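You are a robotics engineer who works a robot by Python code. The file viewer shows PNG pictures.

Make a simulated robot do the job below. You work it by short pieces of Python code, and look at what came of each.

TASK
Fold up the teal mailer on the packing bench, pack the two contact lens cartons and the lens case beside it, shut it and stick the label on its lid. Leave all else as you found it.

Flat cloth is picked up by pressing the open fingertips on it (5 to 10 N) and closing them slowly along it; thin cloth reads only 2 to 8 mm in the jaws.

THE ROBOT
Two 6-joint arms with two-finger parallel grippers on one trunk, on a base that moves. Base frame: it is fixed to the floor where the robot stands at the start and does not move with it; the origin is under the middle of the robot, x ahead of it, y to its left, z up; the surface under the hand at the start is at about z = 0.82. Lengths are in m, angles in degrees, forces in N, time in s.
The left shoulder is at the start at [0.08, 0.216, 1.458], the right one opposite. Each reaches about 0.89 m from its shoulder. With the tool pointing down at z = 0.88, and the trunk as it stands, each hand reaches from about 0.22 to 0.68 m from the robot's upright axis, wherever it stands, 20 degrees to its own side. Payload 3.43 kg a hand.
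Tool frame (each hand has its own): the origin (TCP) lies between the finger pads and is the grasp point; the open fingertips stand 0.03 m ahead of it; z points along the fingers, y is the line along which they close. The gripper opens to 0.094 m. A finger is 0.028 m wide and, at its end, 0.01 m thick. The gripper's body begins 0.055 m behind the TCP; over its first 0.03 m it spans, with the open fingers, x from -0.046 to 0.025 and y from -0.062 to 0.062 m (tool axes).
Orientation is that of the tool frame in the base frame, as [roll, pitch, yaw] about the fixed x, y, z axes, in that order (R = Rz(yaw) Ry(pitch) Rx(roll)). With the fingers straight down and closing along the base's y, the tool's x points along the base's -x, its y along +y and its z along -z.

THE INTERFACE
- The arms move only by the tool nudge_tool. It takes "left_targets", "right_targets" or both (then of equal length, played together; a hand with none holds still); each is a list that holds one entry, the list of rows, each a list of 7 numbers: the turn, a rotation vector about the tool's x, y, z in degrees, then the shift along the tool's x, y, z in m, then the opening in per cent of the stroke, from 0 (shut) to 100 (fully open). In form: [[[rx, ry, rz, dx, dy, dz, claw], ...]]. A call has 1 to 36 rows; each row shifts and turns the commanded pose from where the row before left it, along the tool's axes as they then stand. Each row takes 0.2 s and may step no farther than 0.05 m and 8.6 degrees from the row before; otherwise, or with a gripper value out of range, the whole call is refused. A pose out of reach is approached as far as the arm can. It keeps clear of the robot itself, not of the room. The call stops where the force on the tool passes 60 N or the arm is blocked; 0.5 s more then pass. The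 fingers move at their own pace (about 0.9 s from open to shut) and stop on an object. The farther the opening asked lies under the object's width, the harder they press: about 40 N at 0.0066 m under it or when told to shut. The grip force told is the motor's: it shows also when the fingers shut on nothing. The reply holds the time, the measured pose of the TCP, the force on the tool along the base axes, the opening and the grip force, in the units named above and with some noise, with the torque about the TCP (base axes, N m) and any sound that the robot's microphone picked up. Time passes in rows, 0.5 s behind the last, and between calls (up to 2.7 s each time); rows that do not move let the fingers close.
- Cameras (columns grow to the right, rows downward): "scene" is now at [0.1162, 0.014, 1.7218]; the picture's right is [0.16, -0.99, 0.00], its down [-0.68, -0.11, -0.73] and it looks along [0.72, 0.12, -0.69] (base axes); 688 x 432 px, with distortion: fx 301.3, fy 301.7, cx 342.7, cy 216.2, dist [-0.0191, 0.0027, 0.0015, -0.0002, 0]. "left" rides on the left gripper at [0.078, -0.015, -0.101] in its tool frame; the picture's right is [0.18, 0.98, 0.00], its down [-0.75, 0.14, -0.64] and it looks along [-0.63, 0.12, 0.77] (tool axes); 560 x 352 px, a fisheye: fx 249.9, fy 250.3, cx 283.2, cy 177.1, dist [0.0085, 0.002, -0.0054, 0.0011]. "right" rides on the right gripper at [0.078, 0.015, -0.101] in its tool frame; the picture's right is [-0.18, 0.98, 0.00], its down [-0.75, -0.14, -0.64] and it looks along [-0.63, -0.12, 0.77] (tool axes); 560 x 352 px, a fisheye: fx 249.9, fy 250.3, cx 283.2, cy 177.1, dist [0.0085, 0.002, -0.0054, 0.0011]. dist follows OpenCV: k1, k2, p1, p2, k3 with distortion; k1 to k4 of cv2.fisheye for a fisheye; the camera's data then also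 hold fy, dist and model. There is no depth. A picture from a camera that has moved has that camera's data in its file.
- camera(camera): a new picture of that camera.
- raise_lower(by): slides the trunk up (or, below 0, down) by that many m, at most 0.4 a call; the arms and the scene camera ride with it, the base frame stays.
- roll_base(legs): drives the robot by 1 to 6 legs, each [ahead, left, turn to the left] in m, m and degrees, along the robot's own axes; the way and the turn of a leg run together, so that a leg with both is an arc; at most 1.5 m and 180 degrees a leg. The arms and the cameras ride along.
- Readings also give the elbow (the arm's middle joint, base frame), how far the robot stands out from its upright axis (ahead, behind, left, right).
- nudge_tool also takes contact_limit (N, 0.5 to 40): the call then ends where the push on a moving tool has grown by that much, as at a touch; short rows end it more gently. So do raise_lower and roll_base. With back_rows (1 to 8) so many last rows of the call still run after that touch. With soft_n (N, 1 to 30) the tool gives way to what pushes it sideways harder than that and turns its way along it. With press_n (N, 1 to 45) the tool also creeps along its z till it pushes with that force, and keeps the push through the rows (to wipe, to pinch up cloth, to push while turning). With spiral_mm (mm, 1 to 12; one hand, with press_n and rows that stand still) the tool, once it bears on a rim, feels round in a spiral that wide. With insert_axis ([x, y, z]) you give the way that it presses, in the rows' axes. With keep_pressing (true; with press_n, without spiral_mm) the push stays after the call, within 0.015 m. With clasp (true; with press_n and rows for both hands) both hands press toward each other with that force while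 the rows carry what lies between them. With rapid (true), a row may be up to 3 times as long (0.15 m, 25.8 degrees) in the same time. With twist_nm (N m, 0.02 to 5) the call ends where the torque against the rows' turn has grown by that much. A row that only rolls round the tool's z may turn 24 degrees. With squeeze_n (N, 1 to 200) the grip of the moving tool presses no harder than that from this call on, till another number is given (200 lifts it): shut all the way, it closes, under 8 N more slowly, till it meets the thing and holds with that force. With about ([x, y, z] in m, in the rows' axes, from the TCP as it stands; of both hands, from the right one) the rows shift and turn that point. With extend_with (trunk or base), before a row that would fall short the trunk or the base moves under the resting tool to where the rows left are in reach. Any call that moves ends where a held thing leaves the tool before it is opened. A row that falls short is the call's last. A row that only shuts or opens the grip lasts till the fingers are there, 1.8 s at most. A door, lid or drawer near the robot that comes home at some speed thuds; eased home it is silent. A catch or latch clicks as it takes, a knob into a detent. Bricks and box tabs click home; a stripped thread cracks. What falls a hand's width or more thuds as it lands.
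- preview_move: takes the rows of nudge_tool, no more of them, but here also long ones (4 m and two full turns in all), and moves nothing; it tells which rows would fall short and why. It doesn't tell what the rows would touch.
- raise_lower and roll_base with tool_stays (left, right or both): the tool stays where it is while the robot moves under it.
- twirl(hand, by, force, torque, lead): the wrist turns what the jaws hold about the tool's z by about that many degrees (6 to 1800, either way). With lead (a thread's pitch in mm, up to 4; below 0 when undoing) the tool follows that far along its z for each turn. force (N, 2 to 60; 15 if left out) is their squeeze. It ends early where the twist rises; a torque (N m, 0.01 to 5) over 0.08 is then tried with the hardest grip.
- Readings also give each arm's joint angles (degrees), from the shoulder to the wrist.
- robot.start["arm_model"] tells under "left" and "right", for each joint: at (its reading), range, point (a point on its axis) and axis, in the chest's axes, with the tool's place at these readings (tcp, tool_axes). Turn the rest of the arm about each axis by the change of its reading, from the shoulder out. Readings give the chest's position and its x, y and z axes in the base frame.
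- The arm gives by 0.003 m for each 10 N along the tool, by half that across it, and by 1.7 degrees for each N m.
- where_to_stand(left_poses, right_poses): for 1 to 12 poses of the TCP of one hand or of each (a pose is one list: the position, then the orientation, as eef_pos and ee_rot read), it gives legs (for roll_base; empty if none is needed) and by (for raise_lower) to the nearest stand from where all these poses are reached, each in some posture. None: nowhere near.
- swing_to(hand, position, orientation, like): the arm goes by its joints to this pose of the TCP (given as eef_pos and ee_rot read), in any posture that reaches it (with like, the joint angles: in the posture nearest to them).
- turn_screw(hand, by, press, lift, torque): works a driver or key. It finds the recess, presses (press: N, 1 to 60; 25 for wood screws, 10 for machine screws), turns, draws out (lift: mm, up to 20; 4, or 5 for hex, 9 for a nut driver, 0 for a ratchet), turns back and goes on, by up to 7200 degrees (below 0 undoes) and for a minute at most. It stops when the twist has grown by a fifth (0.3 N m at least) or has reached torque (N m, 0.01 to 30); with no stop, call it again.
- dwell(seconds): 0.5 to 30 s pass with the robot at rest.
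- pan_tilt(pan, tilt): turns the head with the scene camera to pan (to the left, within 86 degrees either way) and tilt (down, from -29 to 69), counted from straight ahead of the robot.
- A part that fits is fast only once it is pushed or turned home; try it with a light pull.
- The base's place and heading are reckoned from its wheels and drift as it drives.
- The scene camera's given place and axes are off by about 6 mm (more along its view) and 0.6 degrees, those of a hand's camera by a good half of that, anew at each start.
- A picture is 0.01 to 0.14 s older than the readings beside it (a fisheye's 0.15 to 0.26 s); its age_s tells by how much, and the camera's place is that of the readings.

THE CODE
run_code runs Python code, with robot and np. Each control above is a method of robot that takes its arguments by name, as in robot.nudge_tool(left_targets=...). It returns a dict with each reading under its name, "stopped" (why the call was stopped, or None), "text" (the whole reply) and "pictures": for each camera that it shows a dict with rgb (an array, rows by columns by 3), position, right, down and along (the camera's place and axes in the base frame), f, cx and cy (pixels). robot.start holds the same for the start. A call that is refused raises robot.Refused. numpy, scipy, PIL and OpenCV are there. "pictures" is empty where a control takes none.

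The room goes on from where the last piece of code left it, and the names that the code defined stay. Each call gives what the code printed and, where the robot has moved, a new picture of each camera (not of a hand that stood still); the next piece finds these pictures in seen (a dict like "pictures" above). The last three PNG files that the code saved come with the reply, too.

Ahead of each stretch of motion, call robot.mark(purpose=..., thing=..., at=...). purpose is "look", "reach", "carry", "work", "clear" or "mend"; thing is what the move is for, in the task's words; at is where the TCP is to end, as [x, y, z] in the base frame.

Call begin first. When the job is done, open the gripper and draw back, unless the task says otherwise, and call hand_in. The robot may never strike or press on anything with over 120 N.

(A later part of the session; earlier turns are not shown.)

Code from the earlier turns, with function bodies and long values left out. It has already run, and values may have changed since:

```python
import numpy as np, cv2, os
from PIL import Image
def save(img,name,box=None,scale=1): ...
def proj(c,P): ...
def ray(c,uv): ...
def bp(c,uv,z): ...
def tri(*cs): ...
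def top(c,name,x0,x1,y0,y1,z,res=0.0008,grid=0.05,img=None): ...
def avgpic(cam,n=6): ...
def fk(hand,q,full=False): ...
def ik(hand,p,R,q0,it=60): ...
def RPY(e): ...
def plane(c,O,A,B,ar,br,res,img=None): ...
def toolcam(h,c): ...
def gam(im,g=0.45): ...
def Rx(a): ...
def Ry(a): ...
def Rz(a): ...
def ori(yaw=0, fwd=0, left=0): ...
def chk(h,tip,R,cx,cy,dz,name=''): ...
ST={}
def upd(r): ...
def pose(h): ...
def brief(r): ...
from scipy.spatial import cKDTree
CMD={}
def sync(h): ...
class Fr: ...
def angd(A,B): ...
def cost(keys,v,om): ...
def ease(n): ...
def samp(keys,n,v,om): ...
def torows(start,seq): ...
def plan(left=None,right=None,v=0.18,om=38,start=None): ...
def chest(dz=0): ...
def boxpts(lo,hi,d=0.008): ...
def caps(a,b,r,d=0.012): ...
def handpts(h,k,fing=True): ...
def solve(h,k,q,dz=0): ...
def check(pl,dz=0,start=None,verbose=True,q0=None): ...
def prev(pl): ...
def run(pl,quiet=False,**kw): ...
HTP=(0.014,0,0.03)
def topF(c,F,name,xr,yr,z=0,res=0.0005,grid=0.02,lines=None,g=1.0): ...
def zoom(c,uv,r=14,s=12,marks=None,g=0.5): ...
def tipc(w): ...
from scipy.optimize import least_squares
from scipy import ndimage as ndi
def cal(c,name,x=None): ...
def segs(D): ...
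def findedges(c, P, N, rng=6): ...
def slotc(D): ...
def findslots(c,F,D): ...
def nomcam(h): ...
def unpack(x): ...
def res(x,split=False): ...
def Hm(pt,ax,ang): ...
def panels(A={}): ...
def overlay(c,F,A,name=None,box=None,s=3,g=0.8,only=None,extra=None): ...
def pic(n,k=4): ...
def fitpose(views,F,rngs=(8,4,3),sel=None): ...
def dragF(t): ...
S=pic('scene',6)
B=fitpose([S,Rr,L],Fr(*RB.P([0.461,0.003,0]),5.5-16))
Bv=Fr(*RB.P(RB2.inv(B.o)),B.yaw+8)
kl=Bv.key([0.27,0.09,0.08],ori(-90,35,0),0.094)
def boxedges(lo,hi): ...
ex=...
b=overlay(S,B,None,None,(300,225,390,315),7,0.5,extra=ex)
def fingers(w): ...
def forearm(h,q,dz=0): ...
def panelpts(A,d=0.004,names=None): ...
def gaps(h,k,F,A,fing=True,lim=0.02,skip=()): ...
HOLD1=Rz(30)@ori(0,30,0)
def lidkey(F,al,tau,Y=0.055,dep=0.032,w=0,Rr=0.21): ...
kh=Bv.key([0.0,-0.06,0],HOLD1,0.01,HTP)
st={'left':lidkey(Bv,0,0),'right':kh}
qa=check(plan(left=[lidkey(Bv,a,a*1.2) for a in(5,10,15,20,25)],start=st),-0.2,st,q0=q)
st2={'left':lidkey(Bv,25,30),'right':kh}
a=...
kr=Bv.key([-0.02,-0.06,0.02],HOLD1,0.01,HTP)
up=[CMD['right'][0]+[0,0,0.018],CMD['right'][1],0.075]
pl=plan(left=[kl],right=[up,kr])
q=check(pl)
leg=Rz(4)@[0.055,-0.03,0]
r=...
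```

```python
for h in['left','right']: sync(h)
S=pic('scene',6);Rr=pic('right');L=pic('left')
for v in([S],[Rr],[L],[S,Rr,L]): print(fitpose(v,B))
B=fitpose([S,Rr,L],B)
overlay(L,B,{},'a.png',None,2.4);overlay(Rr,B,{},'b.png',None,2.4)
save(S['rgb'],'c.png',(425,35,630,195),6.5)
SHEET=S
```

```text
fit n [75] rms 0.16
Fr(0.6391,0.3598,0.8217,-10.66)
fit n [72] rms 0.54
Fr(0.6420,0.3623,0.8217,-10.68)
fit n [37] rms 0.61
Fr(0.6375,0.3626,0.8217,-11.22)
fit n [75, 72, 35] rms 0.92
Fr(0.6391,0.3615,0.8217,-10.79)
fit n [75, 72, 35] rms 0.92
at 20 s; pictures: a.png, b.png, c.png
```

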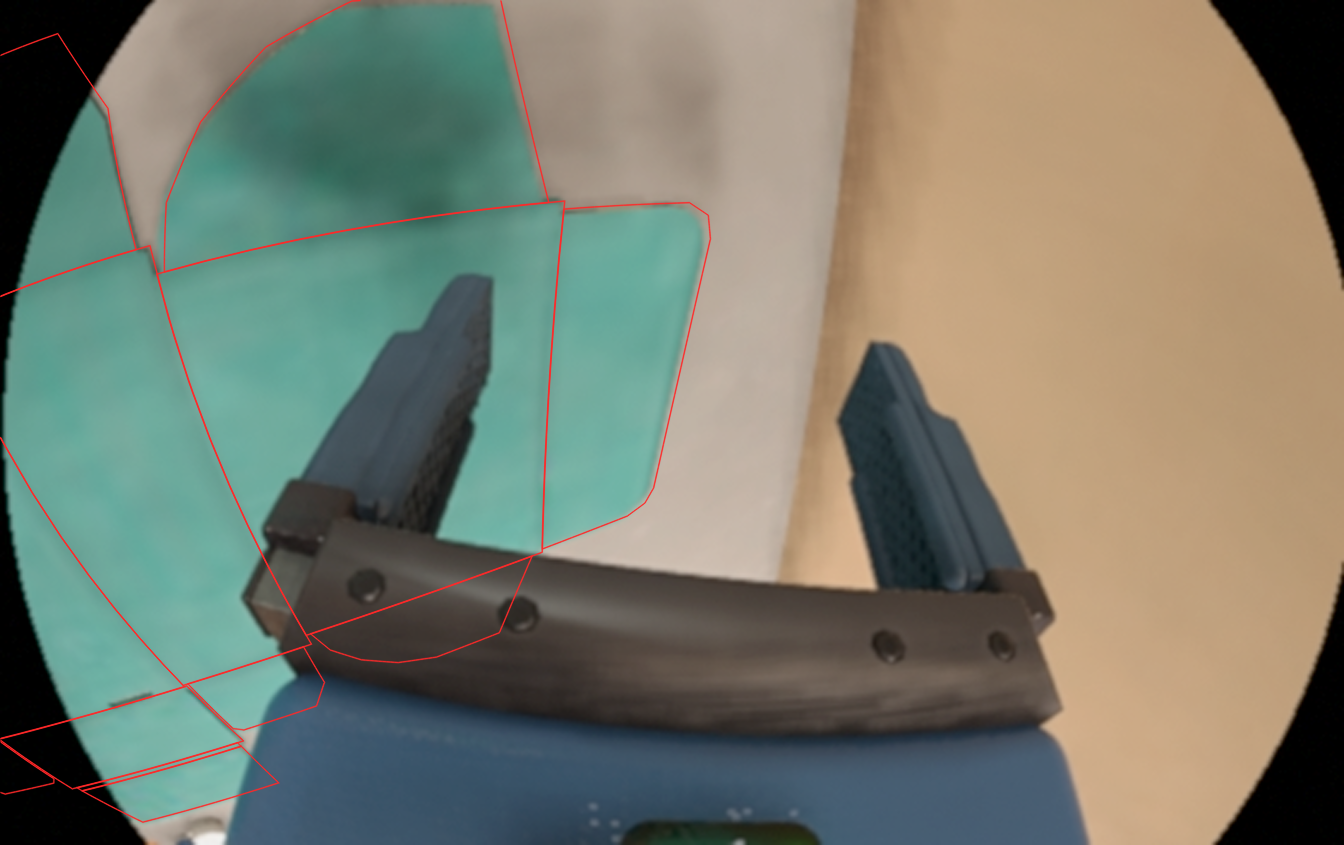

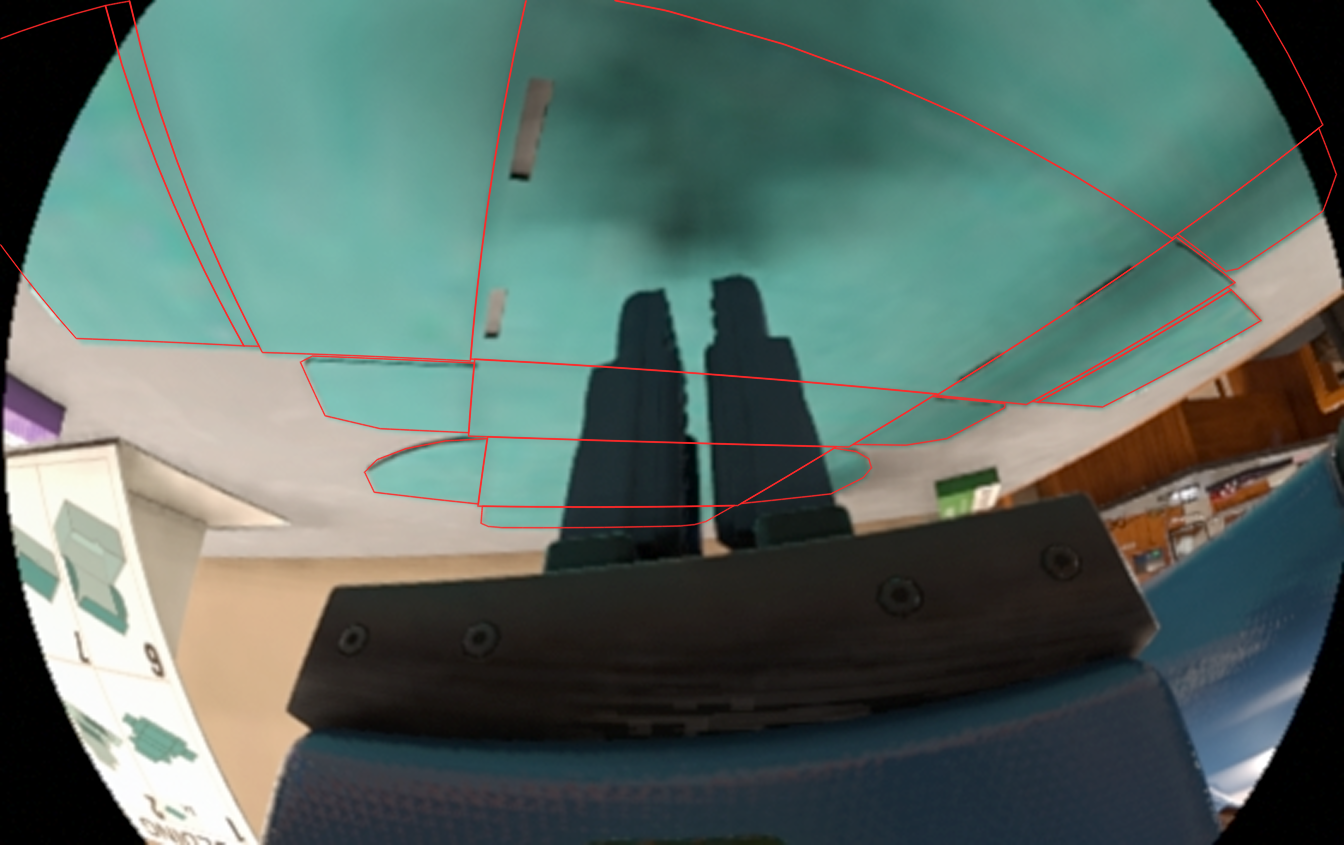

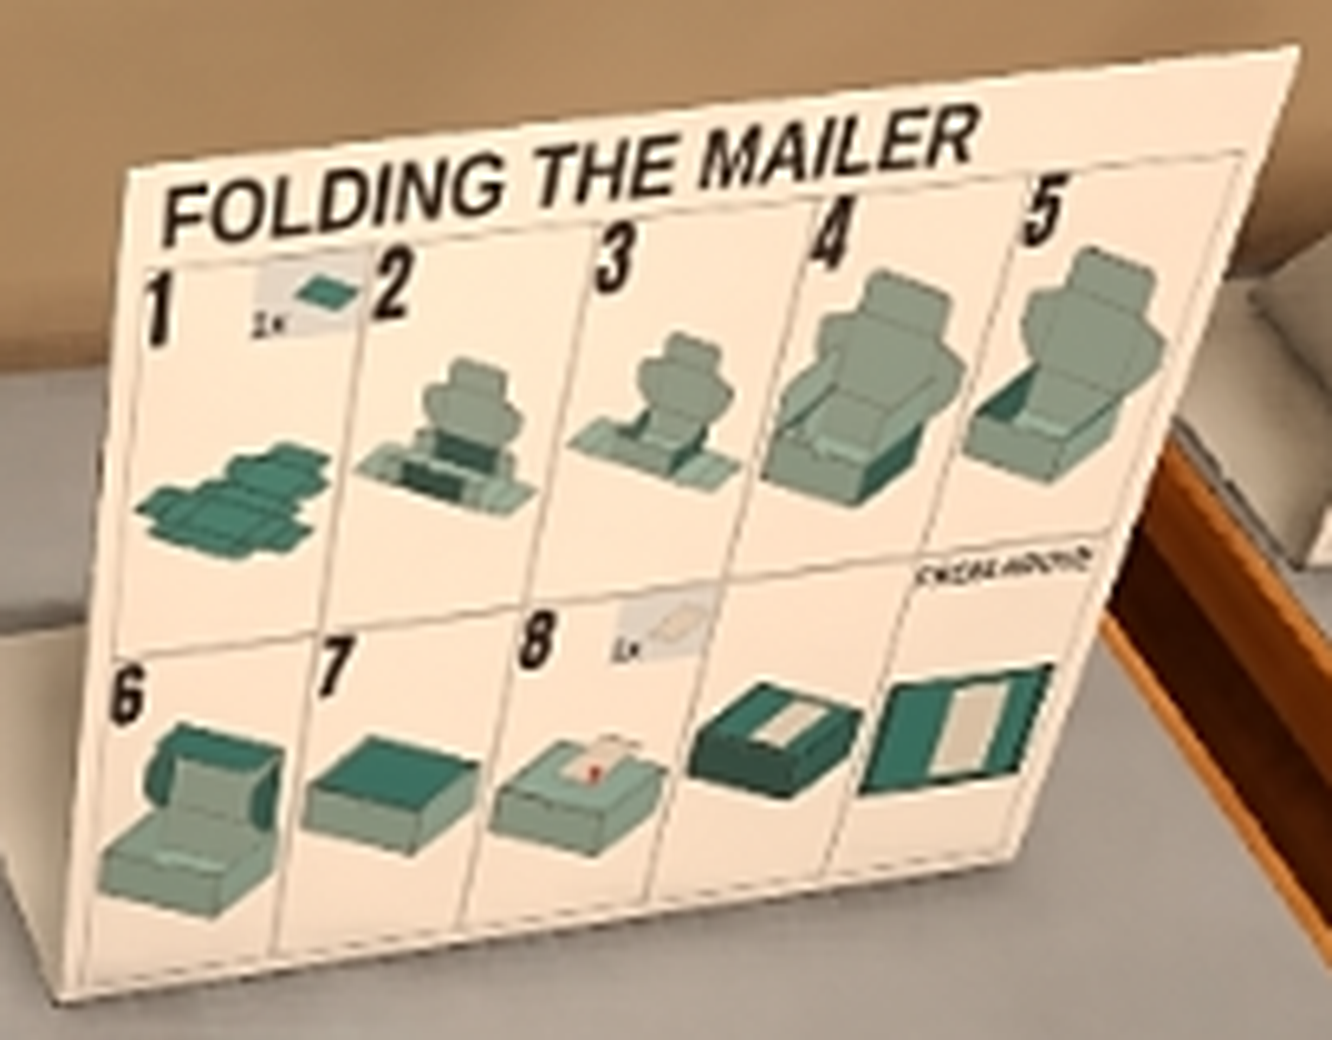

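```python
FAR=(0,0.047,0.03)
TY=0.05
k1=B.key([0.358,TY+0.005,0.03],ori(-90,4,0),0.094,FAR);k2=B.key([0.354,TY,0.004],ori(-90,-2.5,0),0.094,FAR)
kh=B.key([-0.02,-0.06,0.003],HOLD1,0.01,HTP)
pl=plan(left=[k1,k2],right=[kh],v=0.12,om=30);check(pl);prev(pl)
robot.mark(purpose="reach",thing="teal mailer",at=[float(v) for v in k2[0]])
r=run(pl)
def press(h,n,keep=True):
    R=CMD[h][1];ax=[float(v) for v in R.T@[0,0,-1]];row=[0,0,0,0,0,0,CMD[h][2]/0.094*100]
    try: r=robot.nudge_tool(**{h+'_targets':[[row]*6]},press_n=n,keep_pressing=keep,insert_axis=ax)
    except robot.Refused as e: print('refused',e);return None
    upd(r);brief(r);return r
r=press('right',18)
```

```text
rows 8 hand gap (np.float64(0.053), 2) body z {'left': (np.float64(0.09), 7), 'right': (np.float64(0.069), 7)} unreach [] dq {'left': 13, 'right': 0} q end {'left': array([-11.,  59.,   0.,  31.,   0., -93., -87.]), 'right': array([-48.,  -6.,   0., 131., -13., -97.,  21.])}
every row is in reach
t 21.5 stopped: None
  left [0.9508, 0.3535, 0.8584] [-177.4, -0.2, 79.0] F [0.1, 0.7, 0.4] T [0.0, 0.02, -0.01] w 0.0939 0.0 q [-11.0, 59.2, 0.0, 31.7, 0.0, -93.4, -87.4]
  right [0.6056, 0.3045, 0.857] [179.8, 29.9, -161.2] F [0.9, 0.2, -0.1] T [-0.01, -0.01, 0.05] w 0.0092 0.0 q [-47.8, -5.7, 0.0, 130.5, -12.9, -97.3, 21.7]
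  >> left joints allow a turn about the tool's z of: [80.0, -260.0]
  >> right joints allow a turn about the tool's z of: [150.0, -190.0]
  chest z 1.2476
  err left [-0.0006  0.0006  0.0007] 0.31
  err right [ 0.0001 -0.0009 -0.0007] 0.37
t 22.9 stopped: None
  left [0.9499, 0.3532, 0.8594] [-177.6, -0.1, 79.2] F [0.2, -0.1, 0.3] T [0.02, -0.02, -0.02] w 0.0939 0.1 q [-11.0, 59.1, 0.0, 31.9, 0.1, -93.4, -87.5]
  right [0.6058, 0.3054, 0.8563] [179.9, 30.6, -161.2] F [0.6, -1.9, 16.9] T [-0.03, -0.08, 0.02] w 0.0092 0.0 q [-47.9, -6.2, 0.0, 130.3, -13.1, -96.1, 22.0]
  >> right joints allow a turn about the tool's z of: [150.0, -190.0]
  chest z 1.2482
at 23 s; pictures: scene, right, left
```

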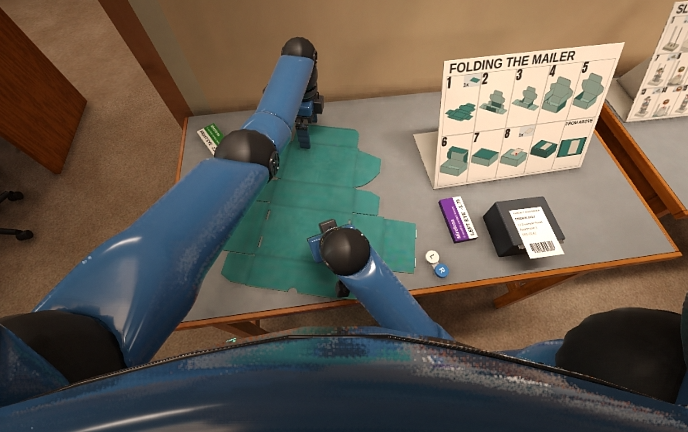

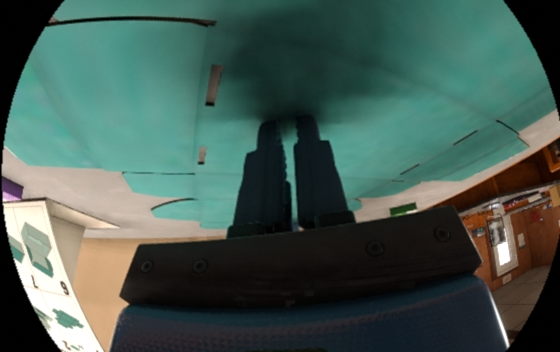

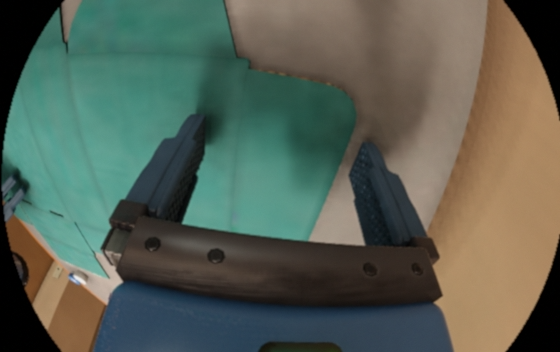

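```python
sync('left');sync('right')
def tip(h,tp,F=None):
    p,R=pose(h);return (F or B).inv(p+R@np.array(tp))
def shift(h,d,F=None,w=None):
    p,R,w0=CMD[h];return [p+(F or B).R@np.array(d,float),R,w0 if w is None else w]
def FB(h): return np.array(ST[h+'_wrist_force'])@B.R
print(tip('left',FAR))
r=run(plan(left=[shift('left',[0,0,-0.011])],v=0.012),contact_limit=3);print(tip('left',FAR),FB('left'))
```

```text
[0.3526 0.0501 0.0058]
t 24.5 stopped: stopped in row 6 (left hand): the force on the tool changed by as much as was asked; the commanded pose now lies on the row's line, as far along as the tool got
  left [0.9512, 0.3532, 0.8516] [-177.9, -0.1, 79.2] F [1.8, 0.8, 0.3] T [-0.03, -0.1, 0.06] w 0.0939 0.0 q [-11.0, 59.6, 0.0, 29.6, 0.1, -91.5, -87.4]
  right [0.6057, 0.3054, 0.8563] [179.8, 30.7, -161.2] F [0.1, -1.8, 19.2] T [-0.04, -0.09, 0.05] w 0.0092 0.1 q [-47.9, -6.2, 0.0, 130.3, -13.2, -96.0, 22.0]
  >> left joints allow a turn about the tool's z of: [80.0, -260.0]
  >> stopped in row 6 (left hand): the force on the tool changed by as much as was asked; the commanded pose now lies on the row's line, as far along as the tool got
  chest z 1.2482
  err left [0. 0. 0.] 0.0
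[ 0.354   0.0503 -0.0018] [1.6184 1.1229 0.3   ]
at 25 s; pictures: scene, left
```

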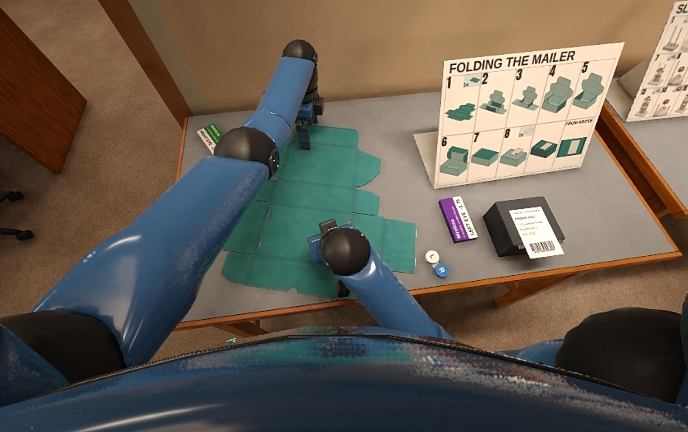

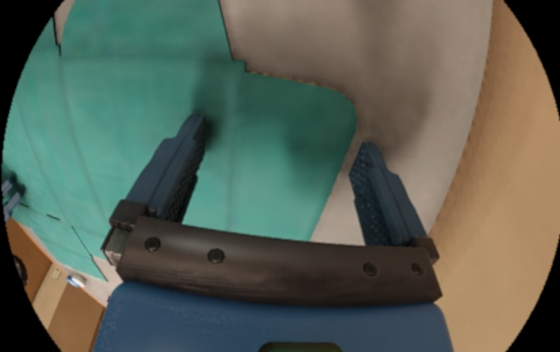

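```python
robot.mark(purpose="work",thing="teal mailer",at=[float(v) for v in shift('left',[-0.008,0,0])[0]])
r=run(plan(left=[shift('left',[-0.012,0,-0.0002])],v=0.01),contact_limit=4.5);print(tip('left',FAR),FB('left'),FB('right'))
```

```text
t 26.4 stopped: stopped in row 7 (left hand): the force on the tool changed by as much as was asked; the commanded pose now lies on the row's line, as far along as the tool got
  left [0.9434, 0.3546, 0.8527] [-178.0, 0.0, 79.3] F [0.7, 1.1, -0.2] T [-0.01, -0.05, 0.03] w 0.0939 0.0 q [-11.0, 56.3, 0.0, 36.4, 0.1, -94.9, -87.3]
  right [0.6057, 0.3054, 0.8563] [179.8, 30.6, -161.2] F [-0.6, -1.8, 20.1] T [-0.07, -0.02, 0.01] w 0.0092 0.0 q [-47.9, -6.2, 0.0, 130.3, -13.1, -96.0, 22.0]
  >> left joints allow a turn about the tool's z of: [80.0, -260.0]
  >> stopped in row 7 (left hand): the force on the tool changed by as much as was asked; the commanded pose now lies on the row's line, as far along as the tool got
  chest z 1.2483
  err left [0. 0. 0.] 0.0
[ 0.3461  0.0503 -0.0006] [ 0.4817  1.2116 -0.2   ] [-0.2524 -1.8805 20.1   ]
at 26 s; pictures: scene, left
```

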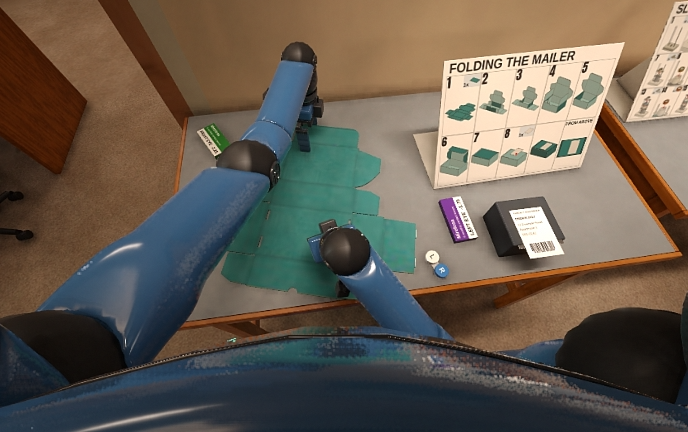

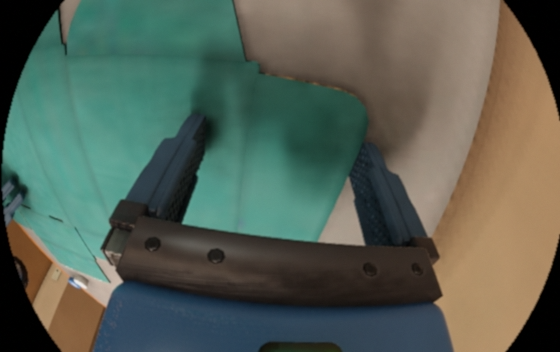

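```python
Lb=pic('left')
X0=tip('left',FAR)[0];z0=-0.0019;Lf=0.068
def arcQ(ph,bias): a=np.radians(ph);return [X0-Lf*(1-np.cos(a))-bias,TY,z0+Lf*np.sin(a)]
seq=[B.key([X0+0.0002,TY,z0],ori(-90,-2.2,0),.094,FAR),B.key([X0-0.0005,TY,z0],ori(-90,-2.2,0),.094,FAR),B.key([X0-0.001,TY,z0],ori(-90,-2.2,0),.094,FAR)]
for ph,b in[(1.5,.0012),(4,.0015),(8,.0018),(13,.002),(19,.0022),(25,.0024),(30,.0025)]: seq.append(B.key(arcQ(ph,b),ori(-90,-2.2,0),.094,FAR))
pl={'left':seq};check(pl)
robot.mark(purpose="work",thing="teal mailer",at=[float(v) for v in seq[-1][0]])
r=run(pl);print(tip('left',FAR),FB('left'),FB('right'))
```

```text
rows 10 hand gap (np.float64(0.091), 9) body z {'left': (np.float64(0.085), 0)} unreach [] dq {'left': 3} q end {'left': array([ -11.,   53.,    0.,   49.,    0., -104.,  -87.])}
t 28.7 stopped: None
  left [0.9371, 0.3582, 0.8861] [-178.5, -0.1, 79.6] F [13.2, 0.6, 1.8] T [-0.06, -0.45, 0.17] w 0.0939 0.5 q [-11.0, 53.3, 0.0, 48.7, 0.0, -103.3, -87.0]
  right [0.6037, 0.3052, 0.8552] [179.8, 30.0, -161.2] F [-5.6, -2.3, 18.3] T [-0.05, 0.14, 0.02] w 0.0091 0.1 q [-48.0, -6.2, 0.0, 130.5, -12.9, -96.7, 22.0]
  >> left joints allow a turn about the tool's z of: [80.0, -260.0]
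  chest z 1.2481
  err left [0.005  0.0016 0.0005] 0.81
[0.3395 0.0529 0.0332] [12.8542  3.0608  1.8   ] [-5.0703 -3.3078 18.3   ]
at 29 s; pictures: scene, left
```

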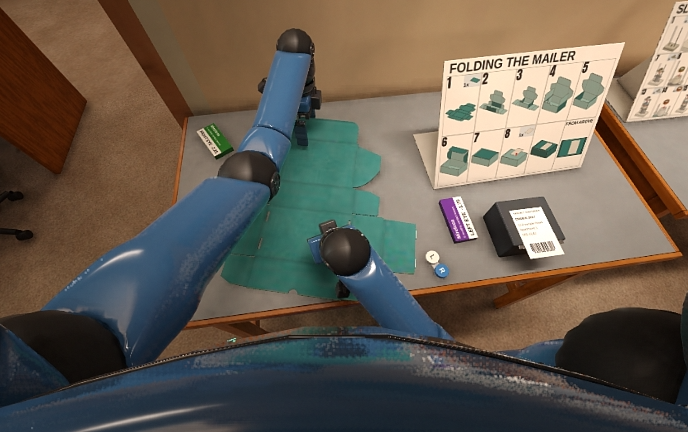

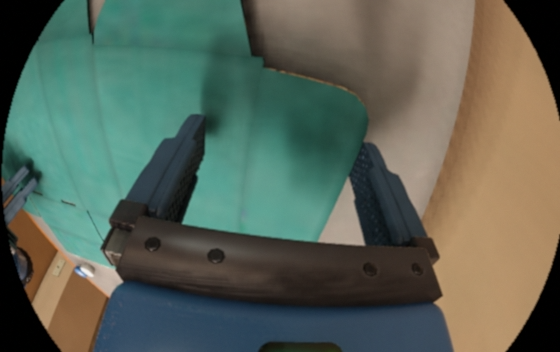

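```python
S=pic('scene',6);Rr=pic('right');L=pic('left')
FREE={'tuck':[1,2,3,4,5,6,7],'dL':[0,1,2,3,4,5],'dR':[0,1,2,3,4,5],'beL':[2,3,4],'beR':[2,3,4],'feL':[2,3,4],'feR':[2,3,4],'front':[0],'iL':[1,2,3],'iR':[1,2,3]}
def edgepts(A,free=None,d=0.012):
    PN=panels(A);P0=panels();P=[];T=[];N=[]
    for n,es in (free or FREE).items():
        Q=PN[n];c=Q.mean(0)
        for e in es:
            a,b=Q[e],Q[(e+1)%len(Q)];l=np.linalg.norm(P0[n][e]-P0[n][(e+1)%len(Q)]);t=(b-a)/l;m=max(1,int(l/d))
            nn=(a+b)/2-c;nn-=t*(nn@t);nn/=np.linalg.norm(nn)
            for s in(np.arange(m)+.5)/m: P.append(a+(b-a)*s);T.append(t);N.append(nn)
    return np.array(P),np.array(T),np.array(N)
def findedges2(c,P,T,N,rng):
    im=c['rgb'].astype(float);uv=proj(c,P);u2=proj(c,P+N*0.002)-uv
    tt=proj(c,P+T*0.002)-uv;tt/=np.linalg.norm(tt,axis=1)[:,None]
    n=np.c_[-tt[:,1],tt[:,0]];n*=np.sign((n*u2).sum(1))[:,None]
    s=np.arange(-rng-3,rng+3.01,0.25);E=np.zeros_like(uv);ok=np.zeros(len(P),bool)
    for i in range(len(P)):
        q=uv[i]+s[:,None]*n[i]
        if (P[i]-c['position'])@c['along']<0 or q.min()<3 or q[:,0].max()>im.shape[1]-4 or q[:,1].max()>im.shape[0]-4: continue
        v=np.stack([ndi.map_coordinates(im[...,k],[q[:,1],q[:,0]],order=1) for k in range(3)],1)
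        a=v[:6].mean(0);b=v[-6:].mean(0)
        if not(a[1]-a[0]>0.25*a[1] and a[1]>35 and a[1]>a[2]*1.0 and b[0]>55 and b[0]>b[1]>b[2]*.98): continue
        t=(v[:,1]-v[:,0]);th=(t[:6].mean()+t[-6:].mean())/2;j=np.where((t[:-1]>th)&(t[1:]<=th))[0]
        if len(j)!=1: continue
        j=j[0];ss=s[j]+0.25*(t[j]-th)/(t[j]-t[j+1])
        if abs(ss)>rng: continue
        E[i]=uv[i]+ss*n[i];ok[i]=True
    return E,n,ok
def fitA(views,F,A,keys,posefree=True,rngs=(8,5,3),free=None):
    A=dict(A);x=np.r_[F.o[:2]*1000,F.yaw,[A.get(k,0) for k in keys]];x00=x.copy();z=F.o[2]
    un=lambda x:(Fr(x[0]/1000,x[1]/1000,z,x[2]) if posefree else F,{**A,**dict(zip(keys,map(float,x[3:])))})
    for rg in rngs:
        F1,A1=un(x);P,T,N=edgepts(A1,free);ob=[findedges2(c,F1.P(P),T@F1.R.T,N@F1.R.T,rg if c['model']=='fisheye' else min(rg,4)) for c in views]
        def f(x):
            F1,A1=un(x);P=F1.P(edgepts(A1,free)[0])
            return np.concatenate([((proj(c,P)-E)*N).sum(1)[ok]/(2 if c['model']=='fisheye' else .8) for c,(E,N,ok) in zip(views,ob)]+[(x-x00)/20])
        x=least_squares(f,x,loss='soft_l1').x
    F1,A1=un(x);print('n',[int(o[2].sum()) for o in ob],'rms',round(float(np.sqrt(np.mean(f(x)**2))),2),F1,{k:round(A1[k],1) for k in keys})
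    return F1,A1
B2,A=fitA([S,L,Rr],B,dict(back=5,lid=0,tuck=5),['back','lid','tuck','dL','dR'])
overlay(L,B2,A,'a.png',None,2.4);overlay(Rr,B2,A,'b.png',None,2.4);overlay(S,B2,A,'c.png',(180,90,470,320),4.5)
```

```text
n [74, 31, 67] rms 0.57 Fr(0.6353,0.3593,0.8217,-10.23) {'back': 2.5, 'lid': 4.9, 'tuck': 3.7, 'dL': 0.5, 'dR': 0.8}
at 29 s; pictures: a.png, b.png, c.png
```

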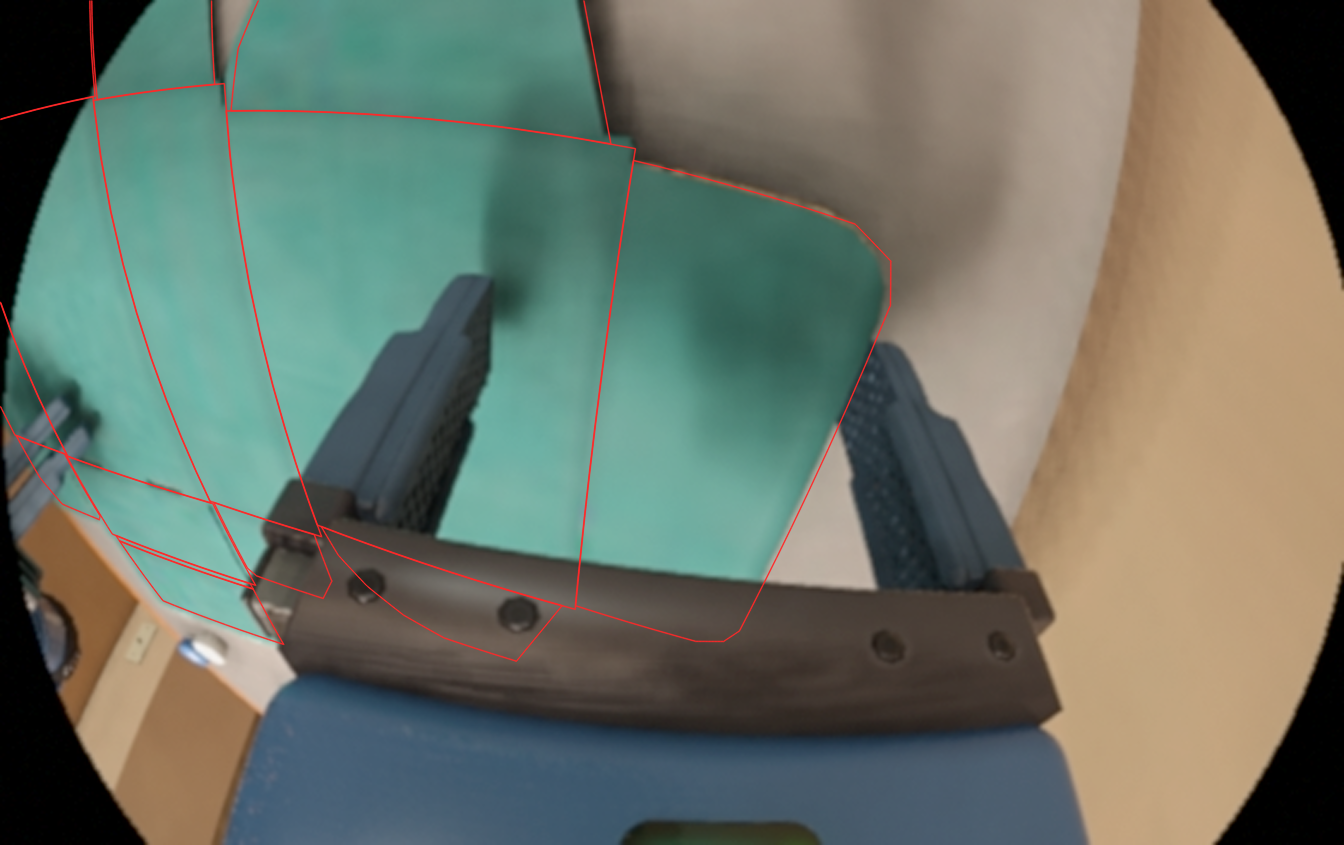

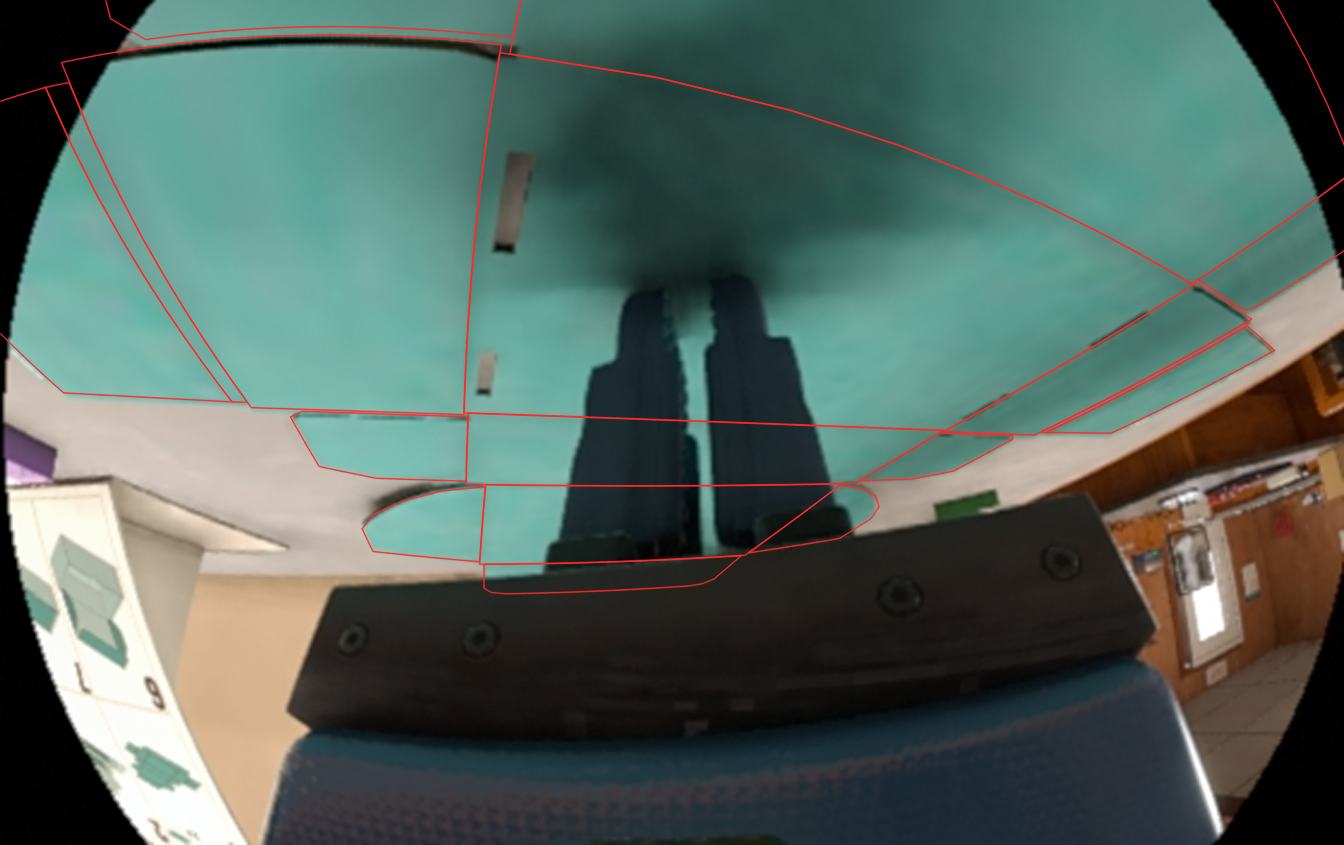

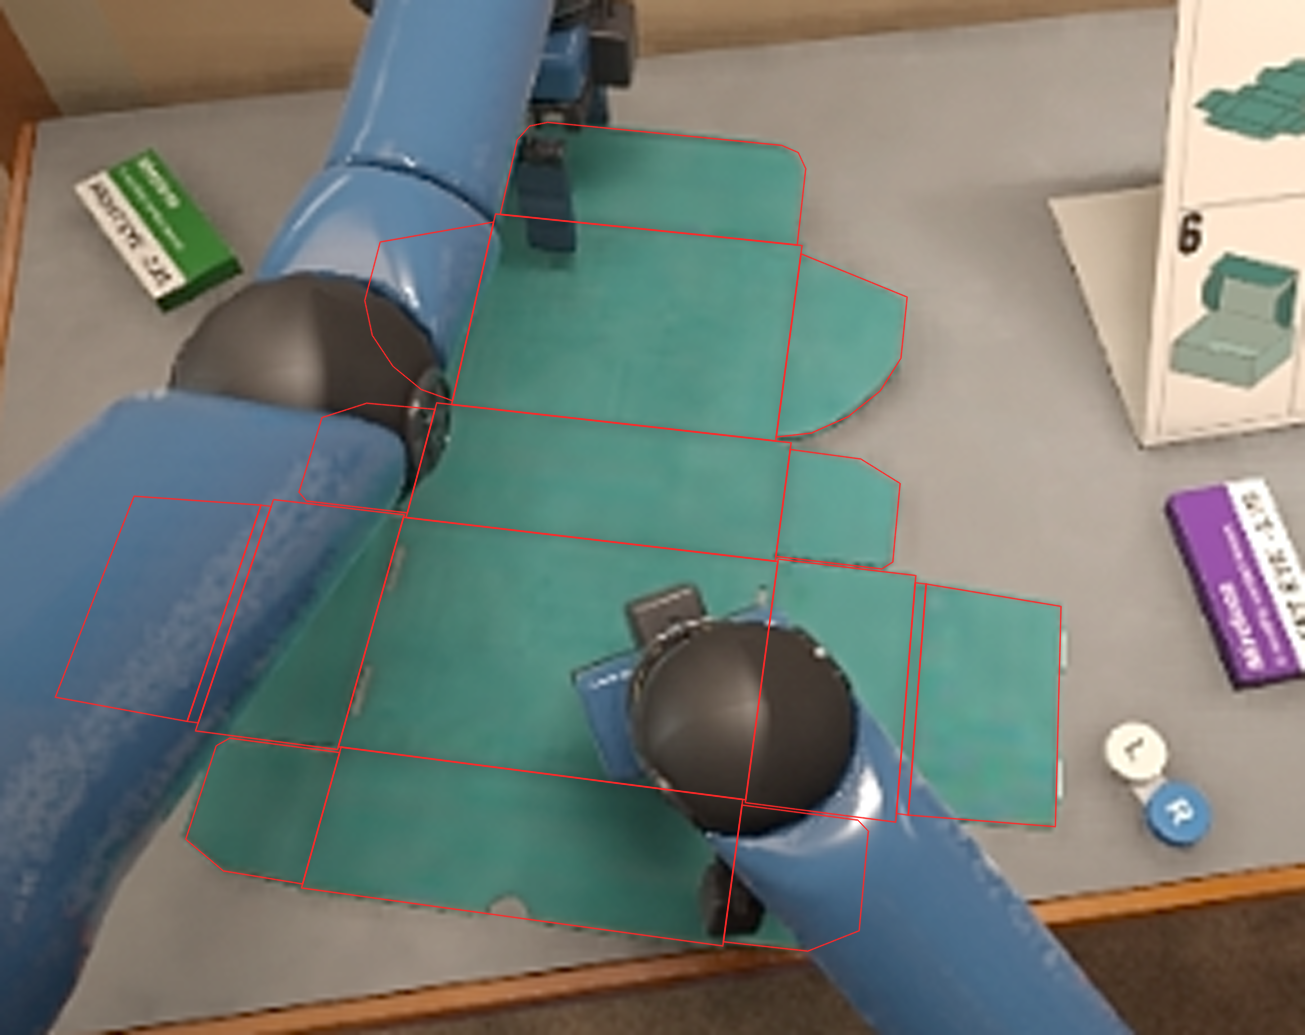

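```python
B=Fr(B2.o[0]+0.001,B2.o[1],B2.o[2],B2.yaw)
Q=B.inv(CMD['left'][0]+CMD['left'][1]@FAR);print(Q,np.hypot(Q[0]-.069,Q[2]),np.degrees(np.arctan2(Q[2],Q[0]-.069)))
TY=Q[1]
def big(al,Rr,fw=-2.2,w=.094): a=np.radians(al);return B.key([.069+Rr*np.cos(a),TY,Rr*np.sin(a)],ori(-90,fw,0),w,(0,w/2,.03))
R0_=np.hypot(Q[0]-.069,Q[2])
for al in(15,20,25,30,40,50,60,70,80):
    ok=[round(dz-0.21,2) for dz in np.arange(0,0.261,0.02) if solve('left',big(al,R0_,0),ST['left_joint angles'],dz)[1]<3e-4]
    print(al,ok[:1],ok[-1:])
pl=plan(left=[big(a,R0_,f) for a,f in((10,-1.7),(13,-1.1),(16,-.5),(19,0))],v=0.05);check(pl);prev(pl)
```

```text
[0.3373 0.0494 0.0321] 0.2702620134932813 6.821330491203016
15 [np.float64(-0.21)] [np.float64(-0.03)]
20 [np.float64(-0.19)] [np.float64(0.01)]
25 [np.float64(-0.17)] [np.float64(0.03)]
30 [np.float64(-0.13)] [np.float64(0.05)]
40 [np.float64(-0.05)] [np.float64(0.05)]
50 [np.float64(0.01)] [np.float64(0.05)]
60 [np.float64(0.05)] [np.float64(0.05)]
70 [] []
80 [] []
rows 7 hand gap (np.float64(0.078), 6) body z {'left': (np.float64(0.124), 0)} unreach [] dq {'left': 2} q end {'left': array([ -11.,   50.,    0.,   65.,    0., -115.,  -87.])}
every row is in reach
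at 29 s; pictures: scene
```

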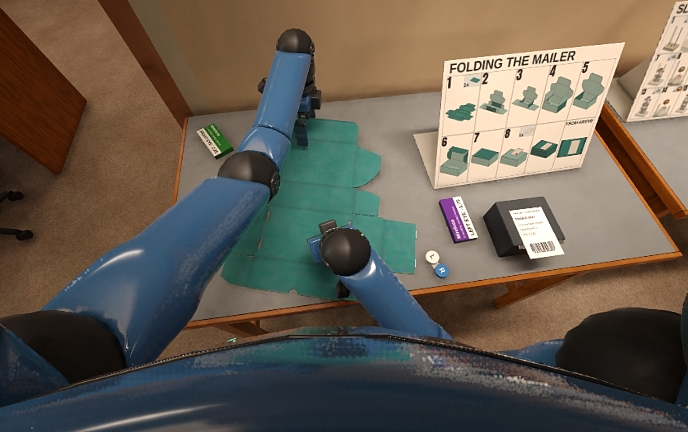

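```python
pl=plan(left=[big(a,R0_,f) for a,f in((10,-1.5),(14,0),(18,3),(22,7),(25,10))],v=0.05);check(pl)
print(solve('left',pl['left'][-1],ST['left_joint angles'],0.255))
robot.mark(purpose="work",thing="teal mailer",at=[float(v) for v in pl['left'][-1][0]])
r=run(pl);print(tip('left',FAR),FB('left'),FB('right'))
```

```text
rows 9 hand gap (np.float64(0.052), 8) body z {'left': (np.float64(0.124), 0)} unreach [] dq {'left': 5} q end {'left': array([ -12.,   43.,    0.,   82.,   -1., -115.,  -87.])}
(array([-11.5663,  36.3225,   0.    ,  46.8989,  -0.6511, -73.2576, -86.1432]), np.float64(9.434813523027428e-06))
t 31.5 stopped: None
  left [0.9056, 0.3609, 0.957] [170.5, -0.1, 79.7] F [-0.3, 0.2, 0.3] T [-0.02, 0.04, -0.01] w 0.0939 0.0 q [-11.5, 43.7, 0.0, 80.1, -0.7, -114.3, -86.8]
  right [0.6035, 0.3052, 0.8551] [179.8, 30.5, -161.2] F [-2.7, -1.4, 17.6] T [-0.04, -0.02, 0.0] w 0.0091 0.0 q [-48.0, -6.3, 0.0, 130.4, -13.0, -96.3, 22.1]
  >> left joints allow a turn about the tool's z of: [80.0, -250.0]
  chest z 1.2483
  err left [ 0.0022 -0.0004 -0.0003] 0.51
[0.316  0.0494 0.1135] [-0.3308  0.1435  0.3   ] [-2.4084 -1.8573 17.6   ]
at 31 s; pictures: scene, left
```

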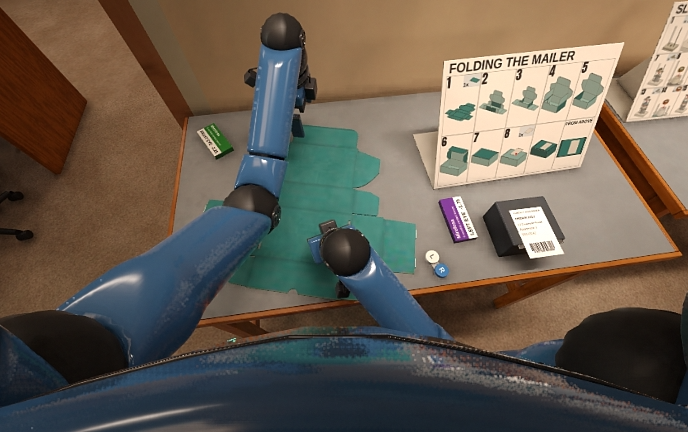

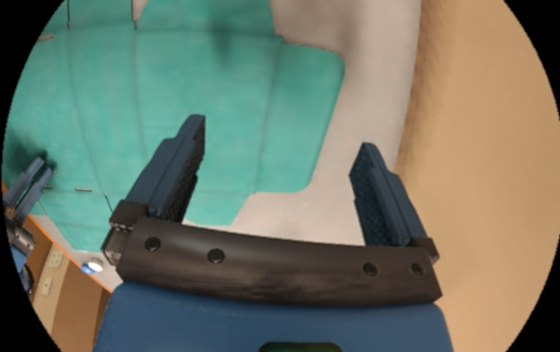

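```python
Lprev=L
S=pic('scene',6);Rr=pic('right');L=pic('left')
B2,A=fitA([S,L,Rr],B,dict(back=0,lid=0,tuck=0),['back','lid','tuck'])
fitA([L],B,dict(back=0,lid=0,tuck=0),['back','lid','tuck'])
overlay(L,B2,A,'a.png',None,2.4)
a=cv2.resize(gam(Lb['rgb'],.6)[110:220,325:395],None,fx=8,fy=8,interpolation=cv2.INTER_CUBIC);b=cv2.resize(gam(Lprev['rgb'],.6)[110:220,325:395],None,fx=8,fy=8,interpolation=cv2.INTER_CUBIC)
Image.fromarray(np.hstack([a,b])).save('b.png')
```

```text
n [77, 50, 77] rms 0.45 Fr(0.6354,0.3600,0.8217,-10.19) {'back': -0.4, 'lid': 0.2, 'tuck': 0.7}
n [51] rms 0.2 Fr(0.6344,0.3599,0.8217,-10.30) {'back': -1.9, 'lid': 1.9, 'tuck': 0.2}
at 31 s; pictures: a.png, b.png
```

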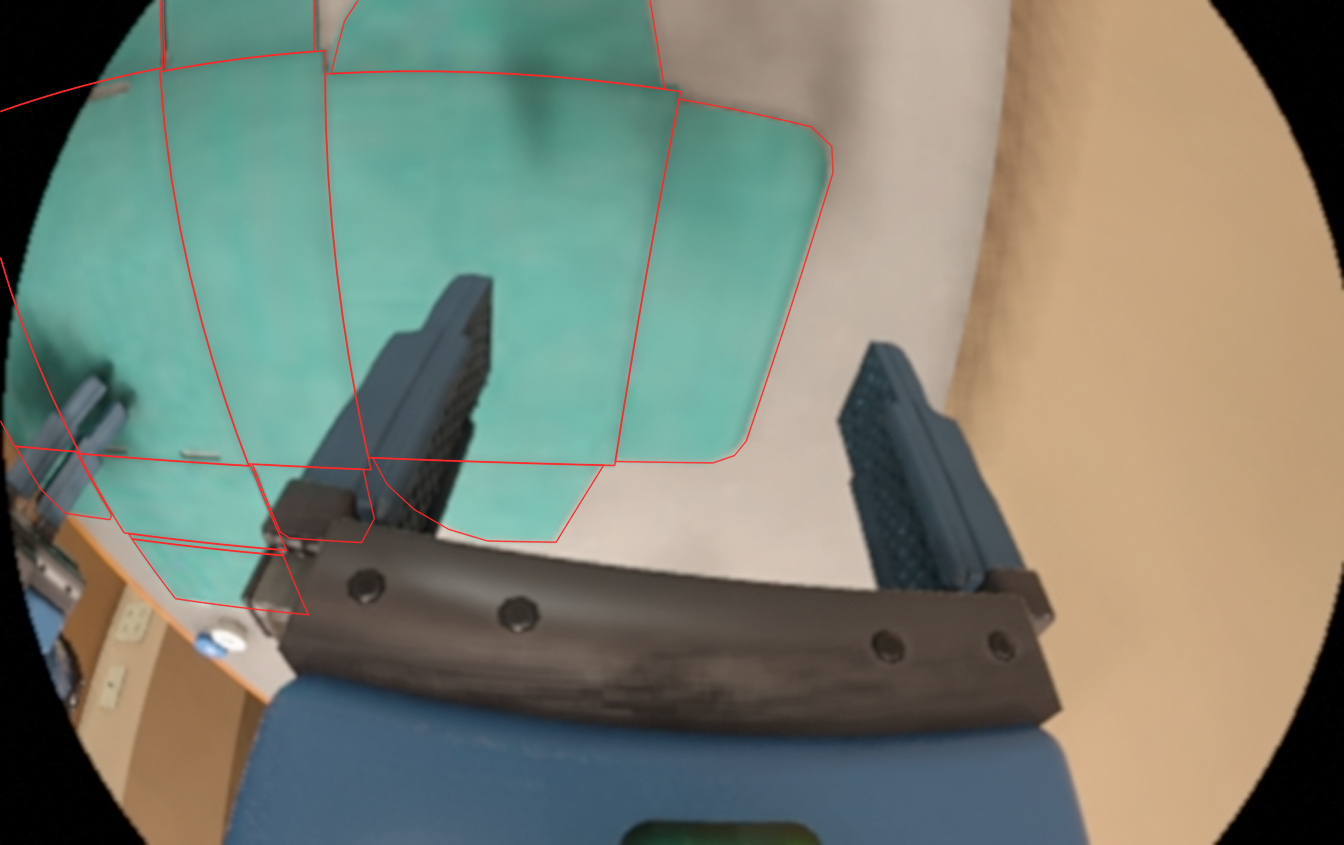

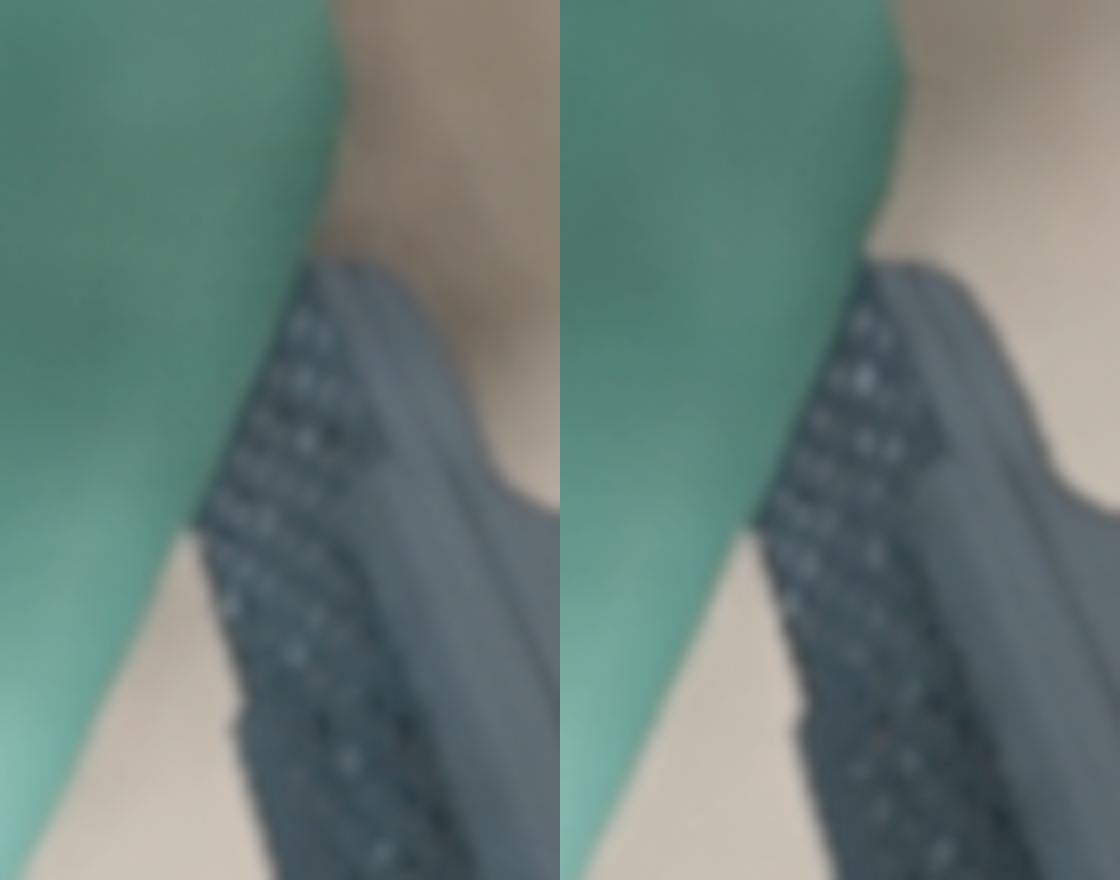

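```python
from scipy.optimize import minimize
def chain(path,Ls,ms,ks,thy,cx=0.0003,cz=0.0003):
    n=len(Ls);th=np.zeros(n)+1e-3;rest=np.zeros(n);out=[];Ls=np.array(Ls);ms=np.array(ms);ks=np.array(ks);y=np.radians(thy)
    def pts(t): a=np.cumsum(t);return np.cumsum(Ls*np.cos(a)),np.cumsum(Ls*np.sin(a))
    for X,Z in path:
        def E(t):
            x,z=pts(t);e=np.abs(t-rest);U=np.where(e<y,.5*ks*e*e,ks*y*(e-y/2)).sum()
            zc=(z+np.r_[0,z[:-1]])/2
            return 1e3*(U+9.81*ms@zc+.5*(x[-1]-X)**2/cx+.5*(z[-1]-Z)**2/cz+1e5*(np.minimum(z[:-1],0)**2).sum())
        th=minimize(E,th+1e-4,method='Nelder-Mead',options=dict(xatol=1e-6,fatol=1e-8,maxiter=4000,initial_simplex=np.vstack([th,th+0.004*np.eye(n)]))).x
        d=th-rest;rest+=np.sign(d)*np.maximum(np.abs(d)-y,0);x,z=pts(th);F=np.array([(X-x[-1])/cx,(Z-z[-1])/cz]);a=th.sum()
        out.append((X,Z,np.degrees(th),np.degrees(rest),-(F@[np.cos(a),np.sin(a)]),F@[-np.sin(a),np.cos(a)]))
    return out
def show(o,step=1):
    for X,Z,t,r_,P,f in o[::step]: print('  %.4f %.3f'%(X,Z),t.round(1),r_.round(1),'P %.1f f %.2f'%(P,f))
LS=[.0765,.1335,.068];MS=[.011,.017,.006];KS=np.array([1,.914,.88])
p1=[(0.278-.068*(1-np.cos(a))-b+0.003*min(1,a/.4),.068*np.sin(a)) for a,b in zip(np.radians([0,1.5,4,8,13,19,25,30]),[.001,.0012,.0015,.0018,.002,.0022,.0024,.0025])]
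for k in(0.4,0.6,0.9):
    print('k',k);show(chain(p1,LS,MS,KS*k,20)[-1:])
p2=p1+[(0.2735*np.cos(a),0.2735*np.sin(a)+.002) for a in np.radians([8,10,13,16,19,22,25])]
show(chain(p2,LS,MS,KS*.8,20)[7:])
```

```text
k 0.4
  0.2694 0.034 [-0.   2.1 23.5] [0.  0.  3.5] P 5.9 f 1.83
k 0.6
  0.2694 0.034 [-0.   3.6 18.9] [0. 0. 0.] P 10.3 f 2.59
k 0.9
  0.2694 0.034 [-0.   5.4 13.4] [0. 0. 0.] P 14.4 f 2.76
  0.2694 0.034 [-0.   4.9 15.2] [0. 0. 0.] P 13.2 f 2.77
  0.2708 0.040 [0.2 8.6 8. ] [0. 0. 0.] P 8.9 f 1.48
  0.2693 0.049 [1.5 9.6 7.9] [0. 0. 0.] P 8.1 f 1.45
  0.2665 0.064 [ 3.6 10.9  7.6] [0. 0. 0.] P 6.9 f 1.41
  0.2629 0.077 [ 5.9 12.   7.4] [0. 0. 0.] P 5.8 f 1.37
  0.2586 0.091 [ 8.2 13.   7.2] [0. 0. 0.] P 4.8 f 1.32
  0.2536 0.104 [10.5 14.   7. ] [0. 0. 0.] P 3.7 f 1.29
  0.2479 0.118 [12.9 14.8  6.8] [0. 0. 0.] P 2.7 f 1.25
at 31 s; pictures: none, as the robot has not moved
```

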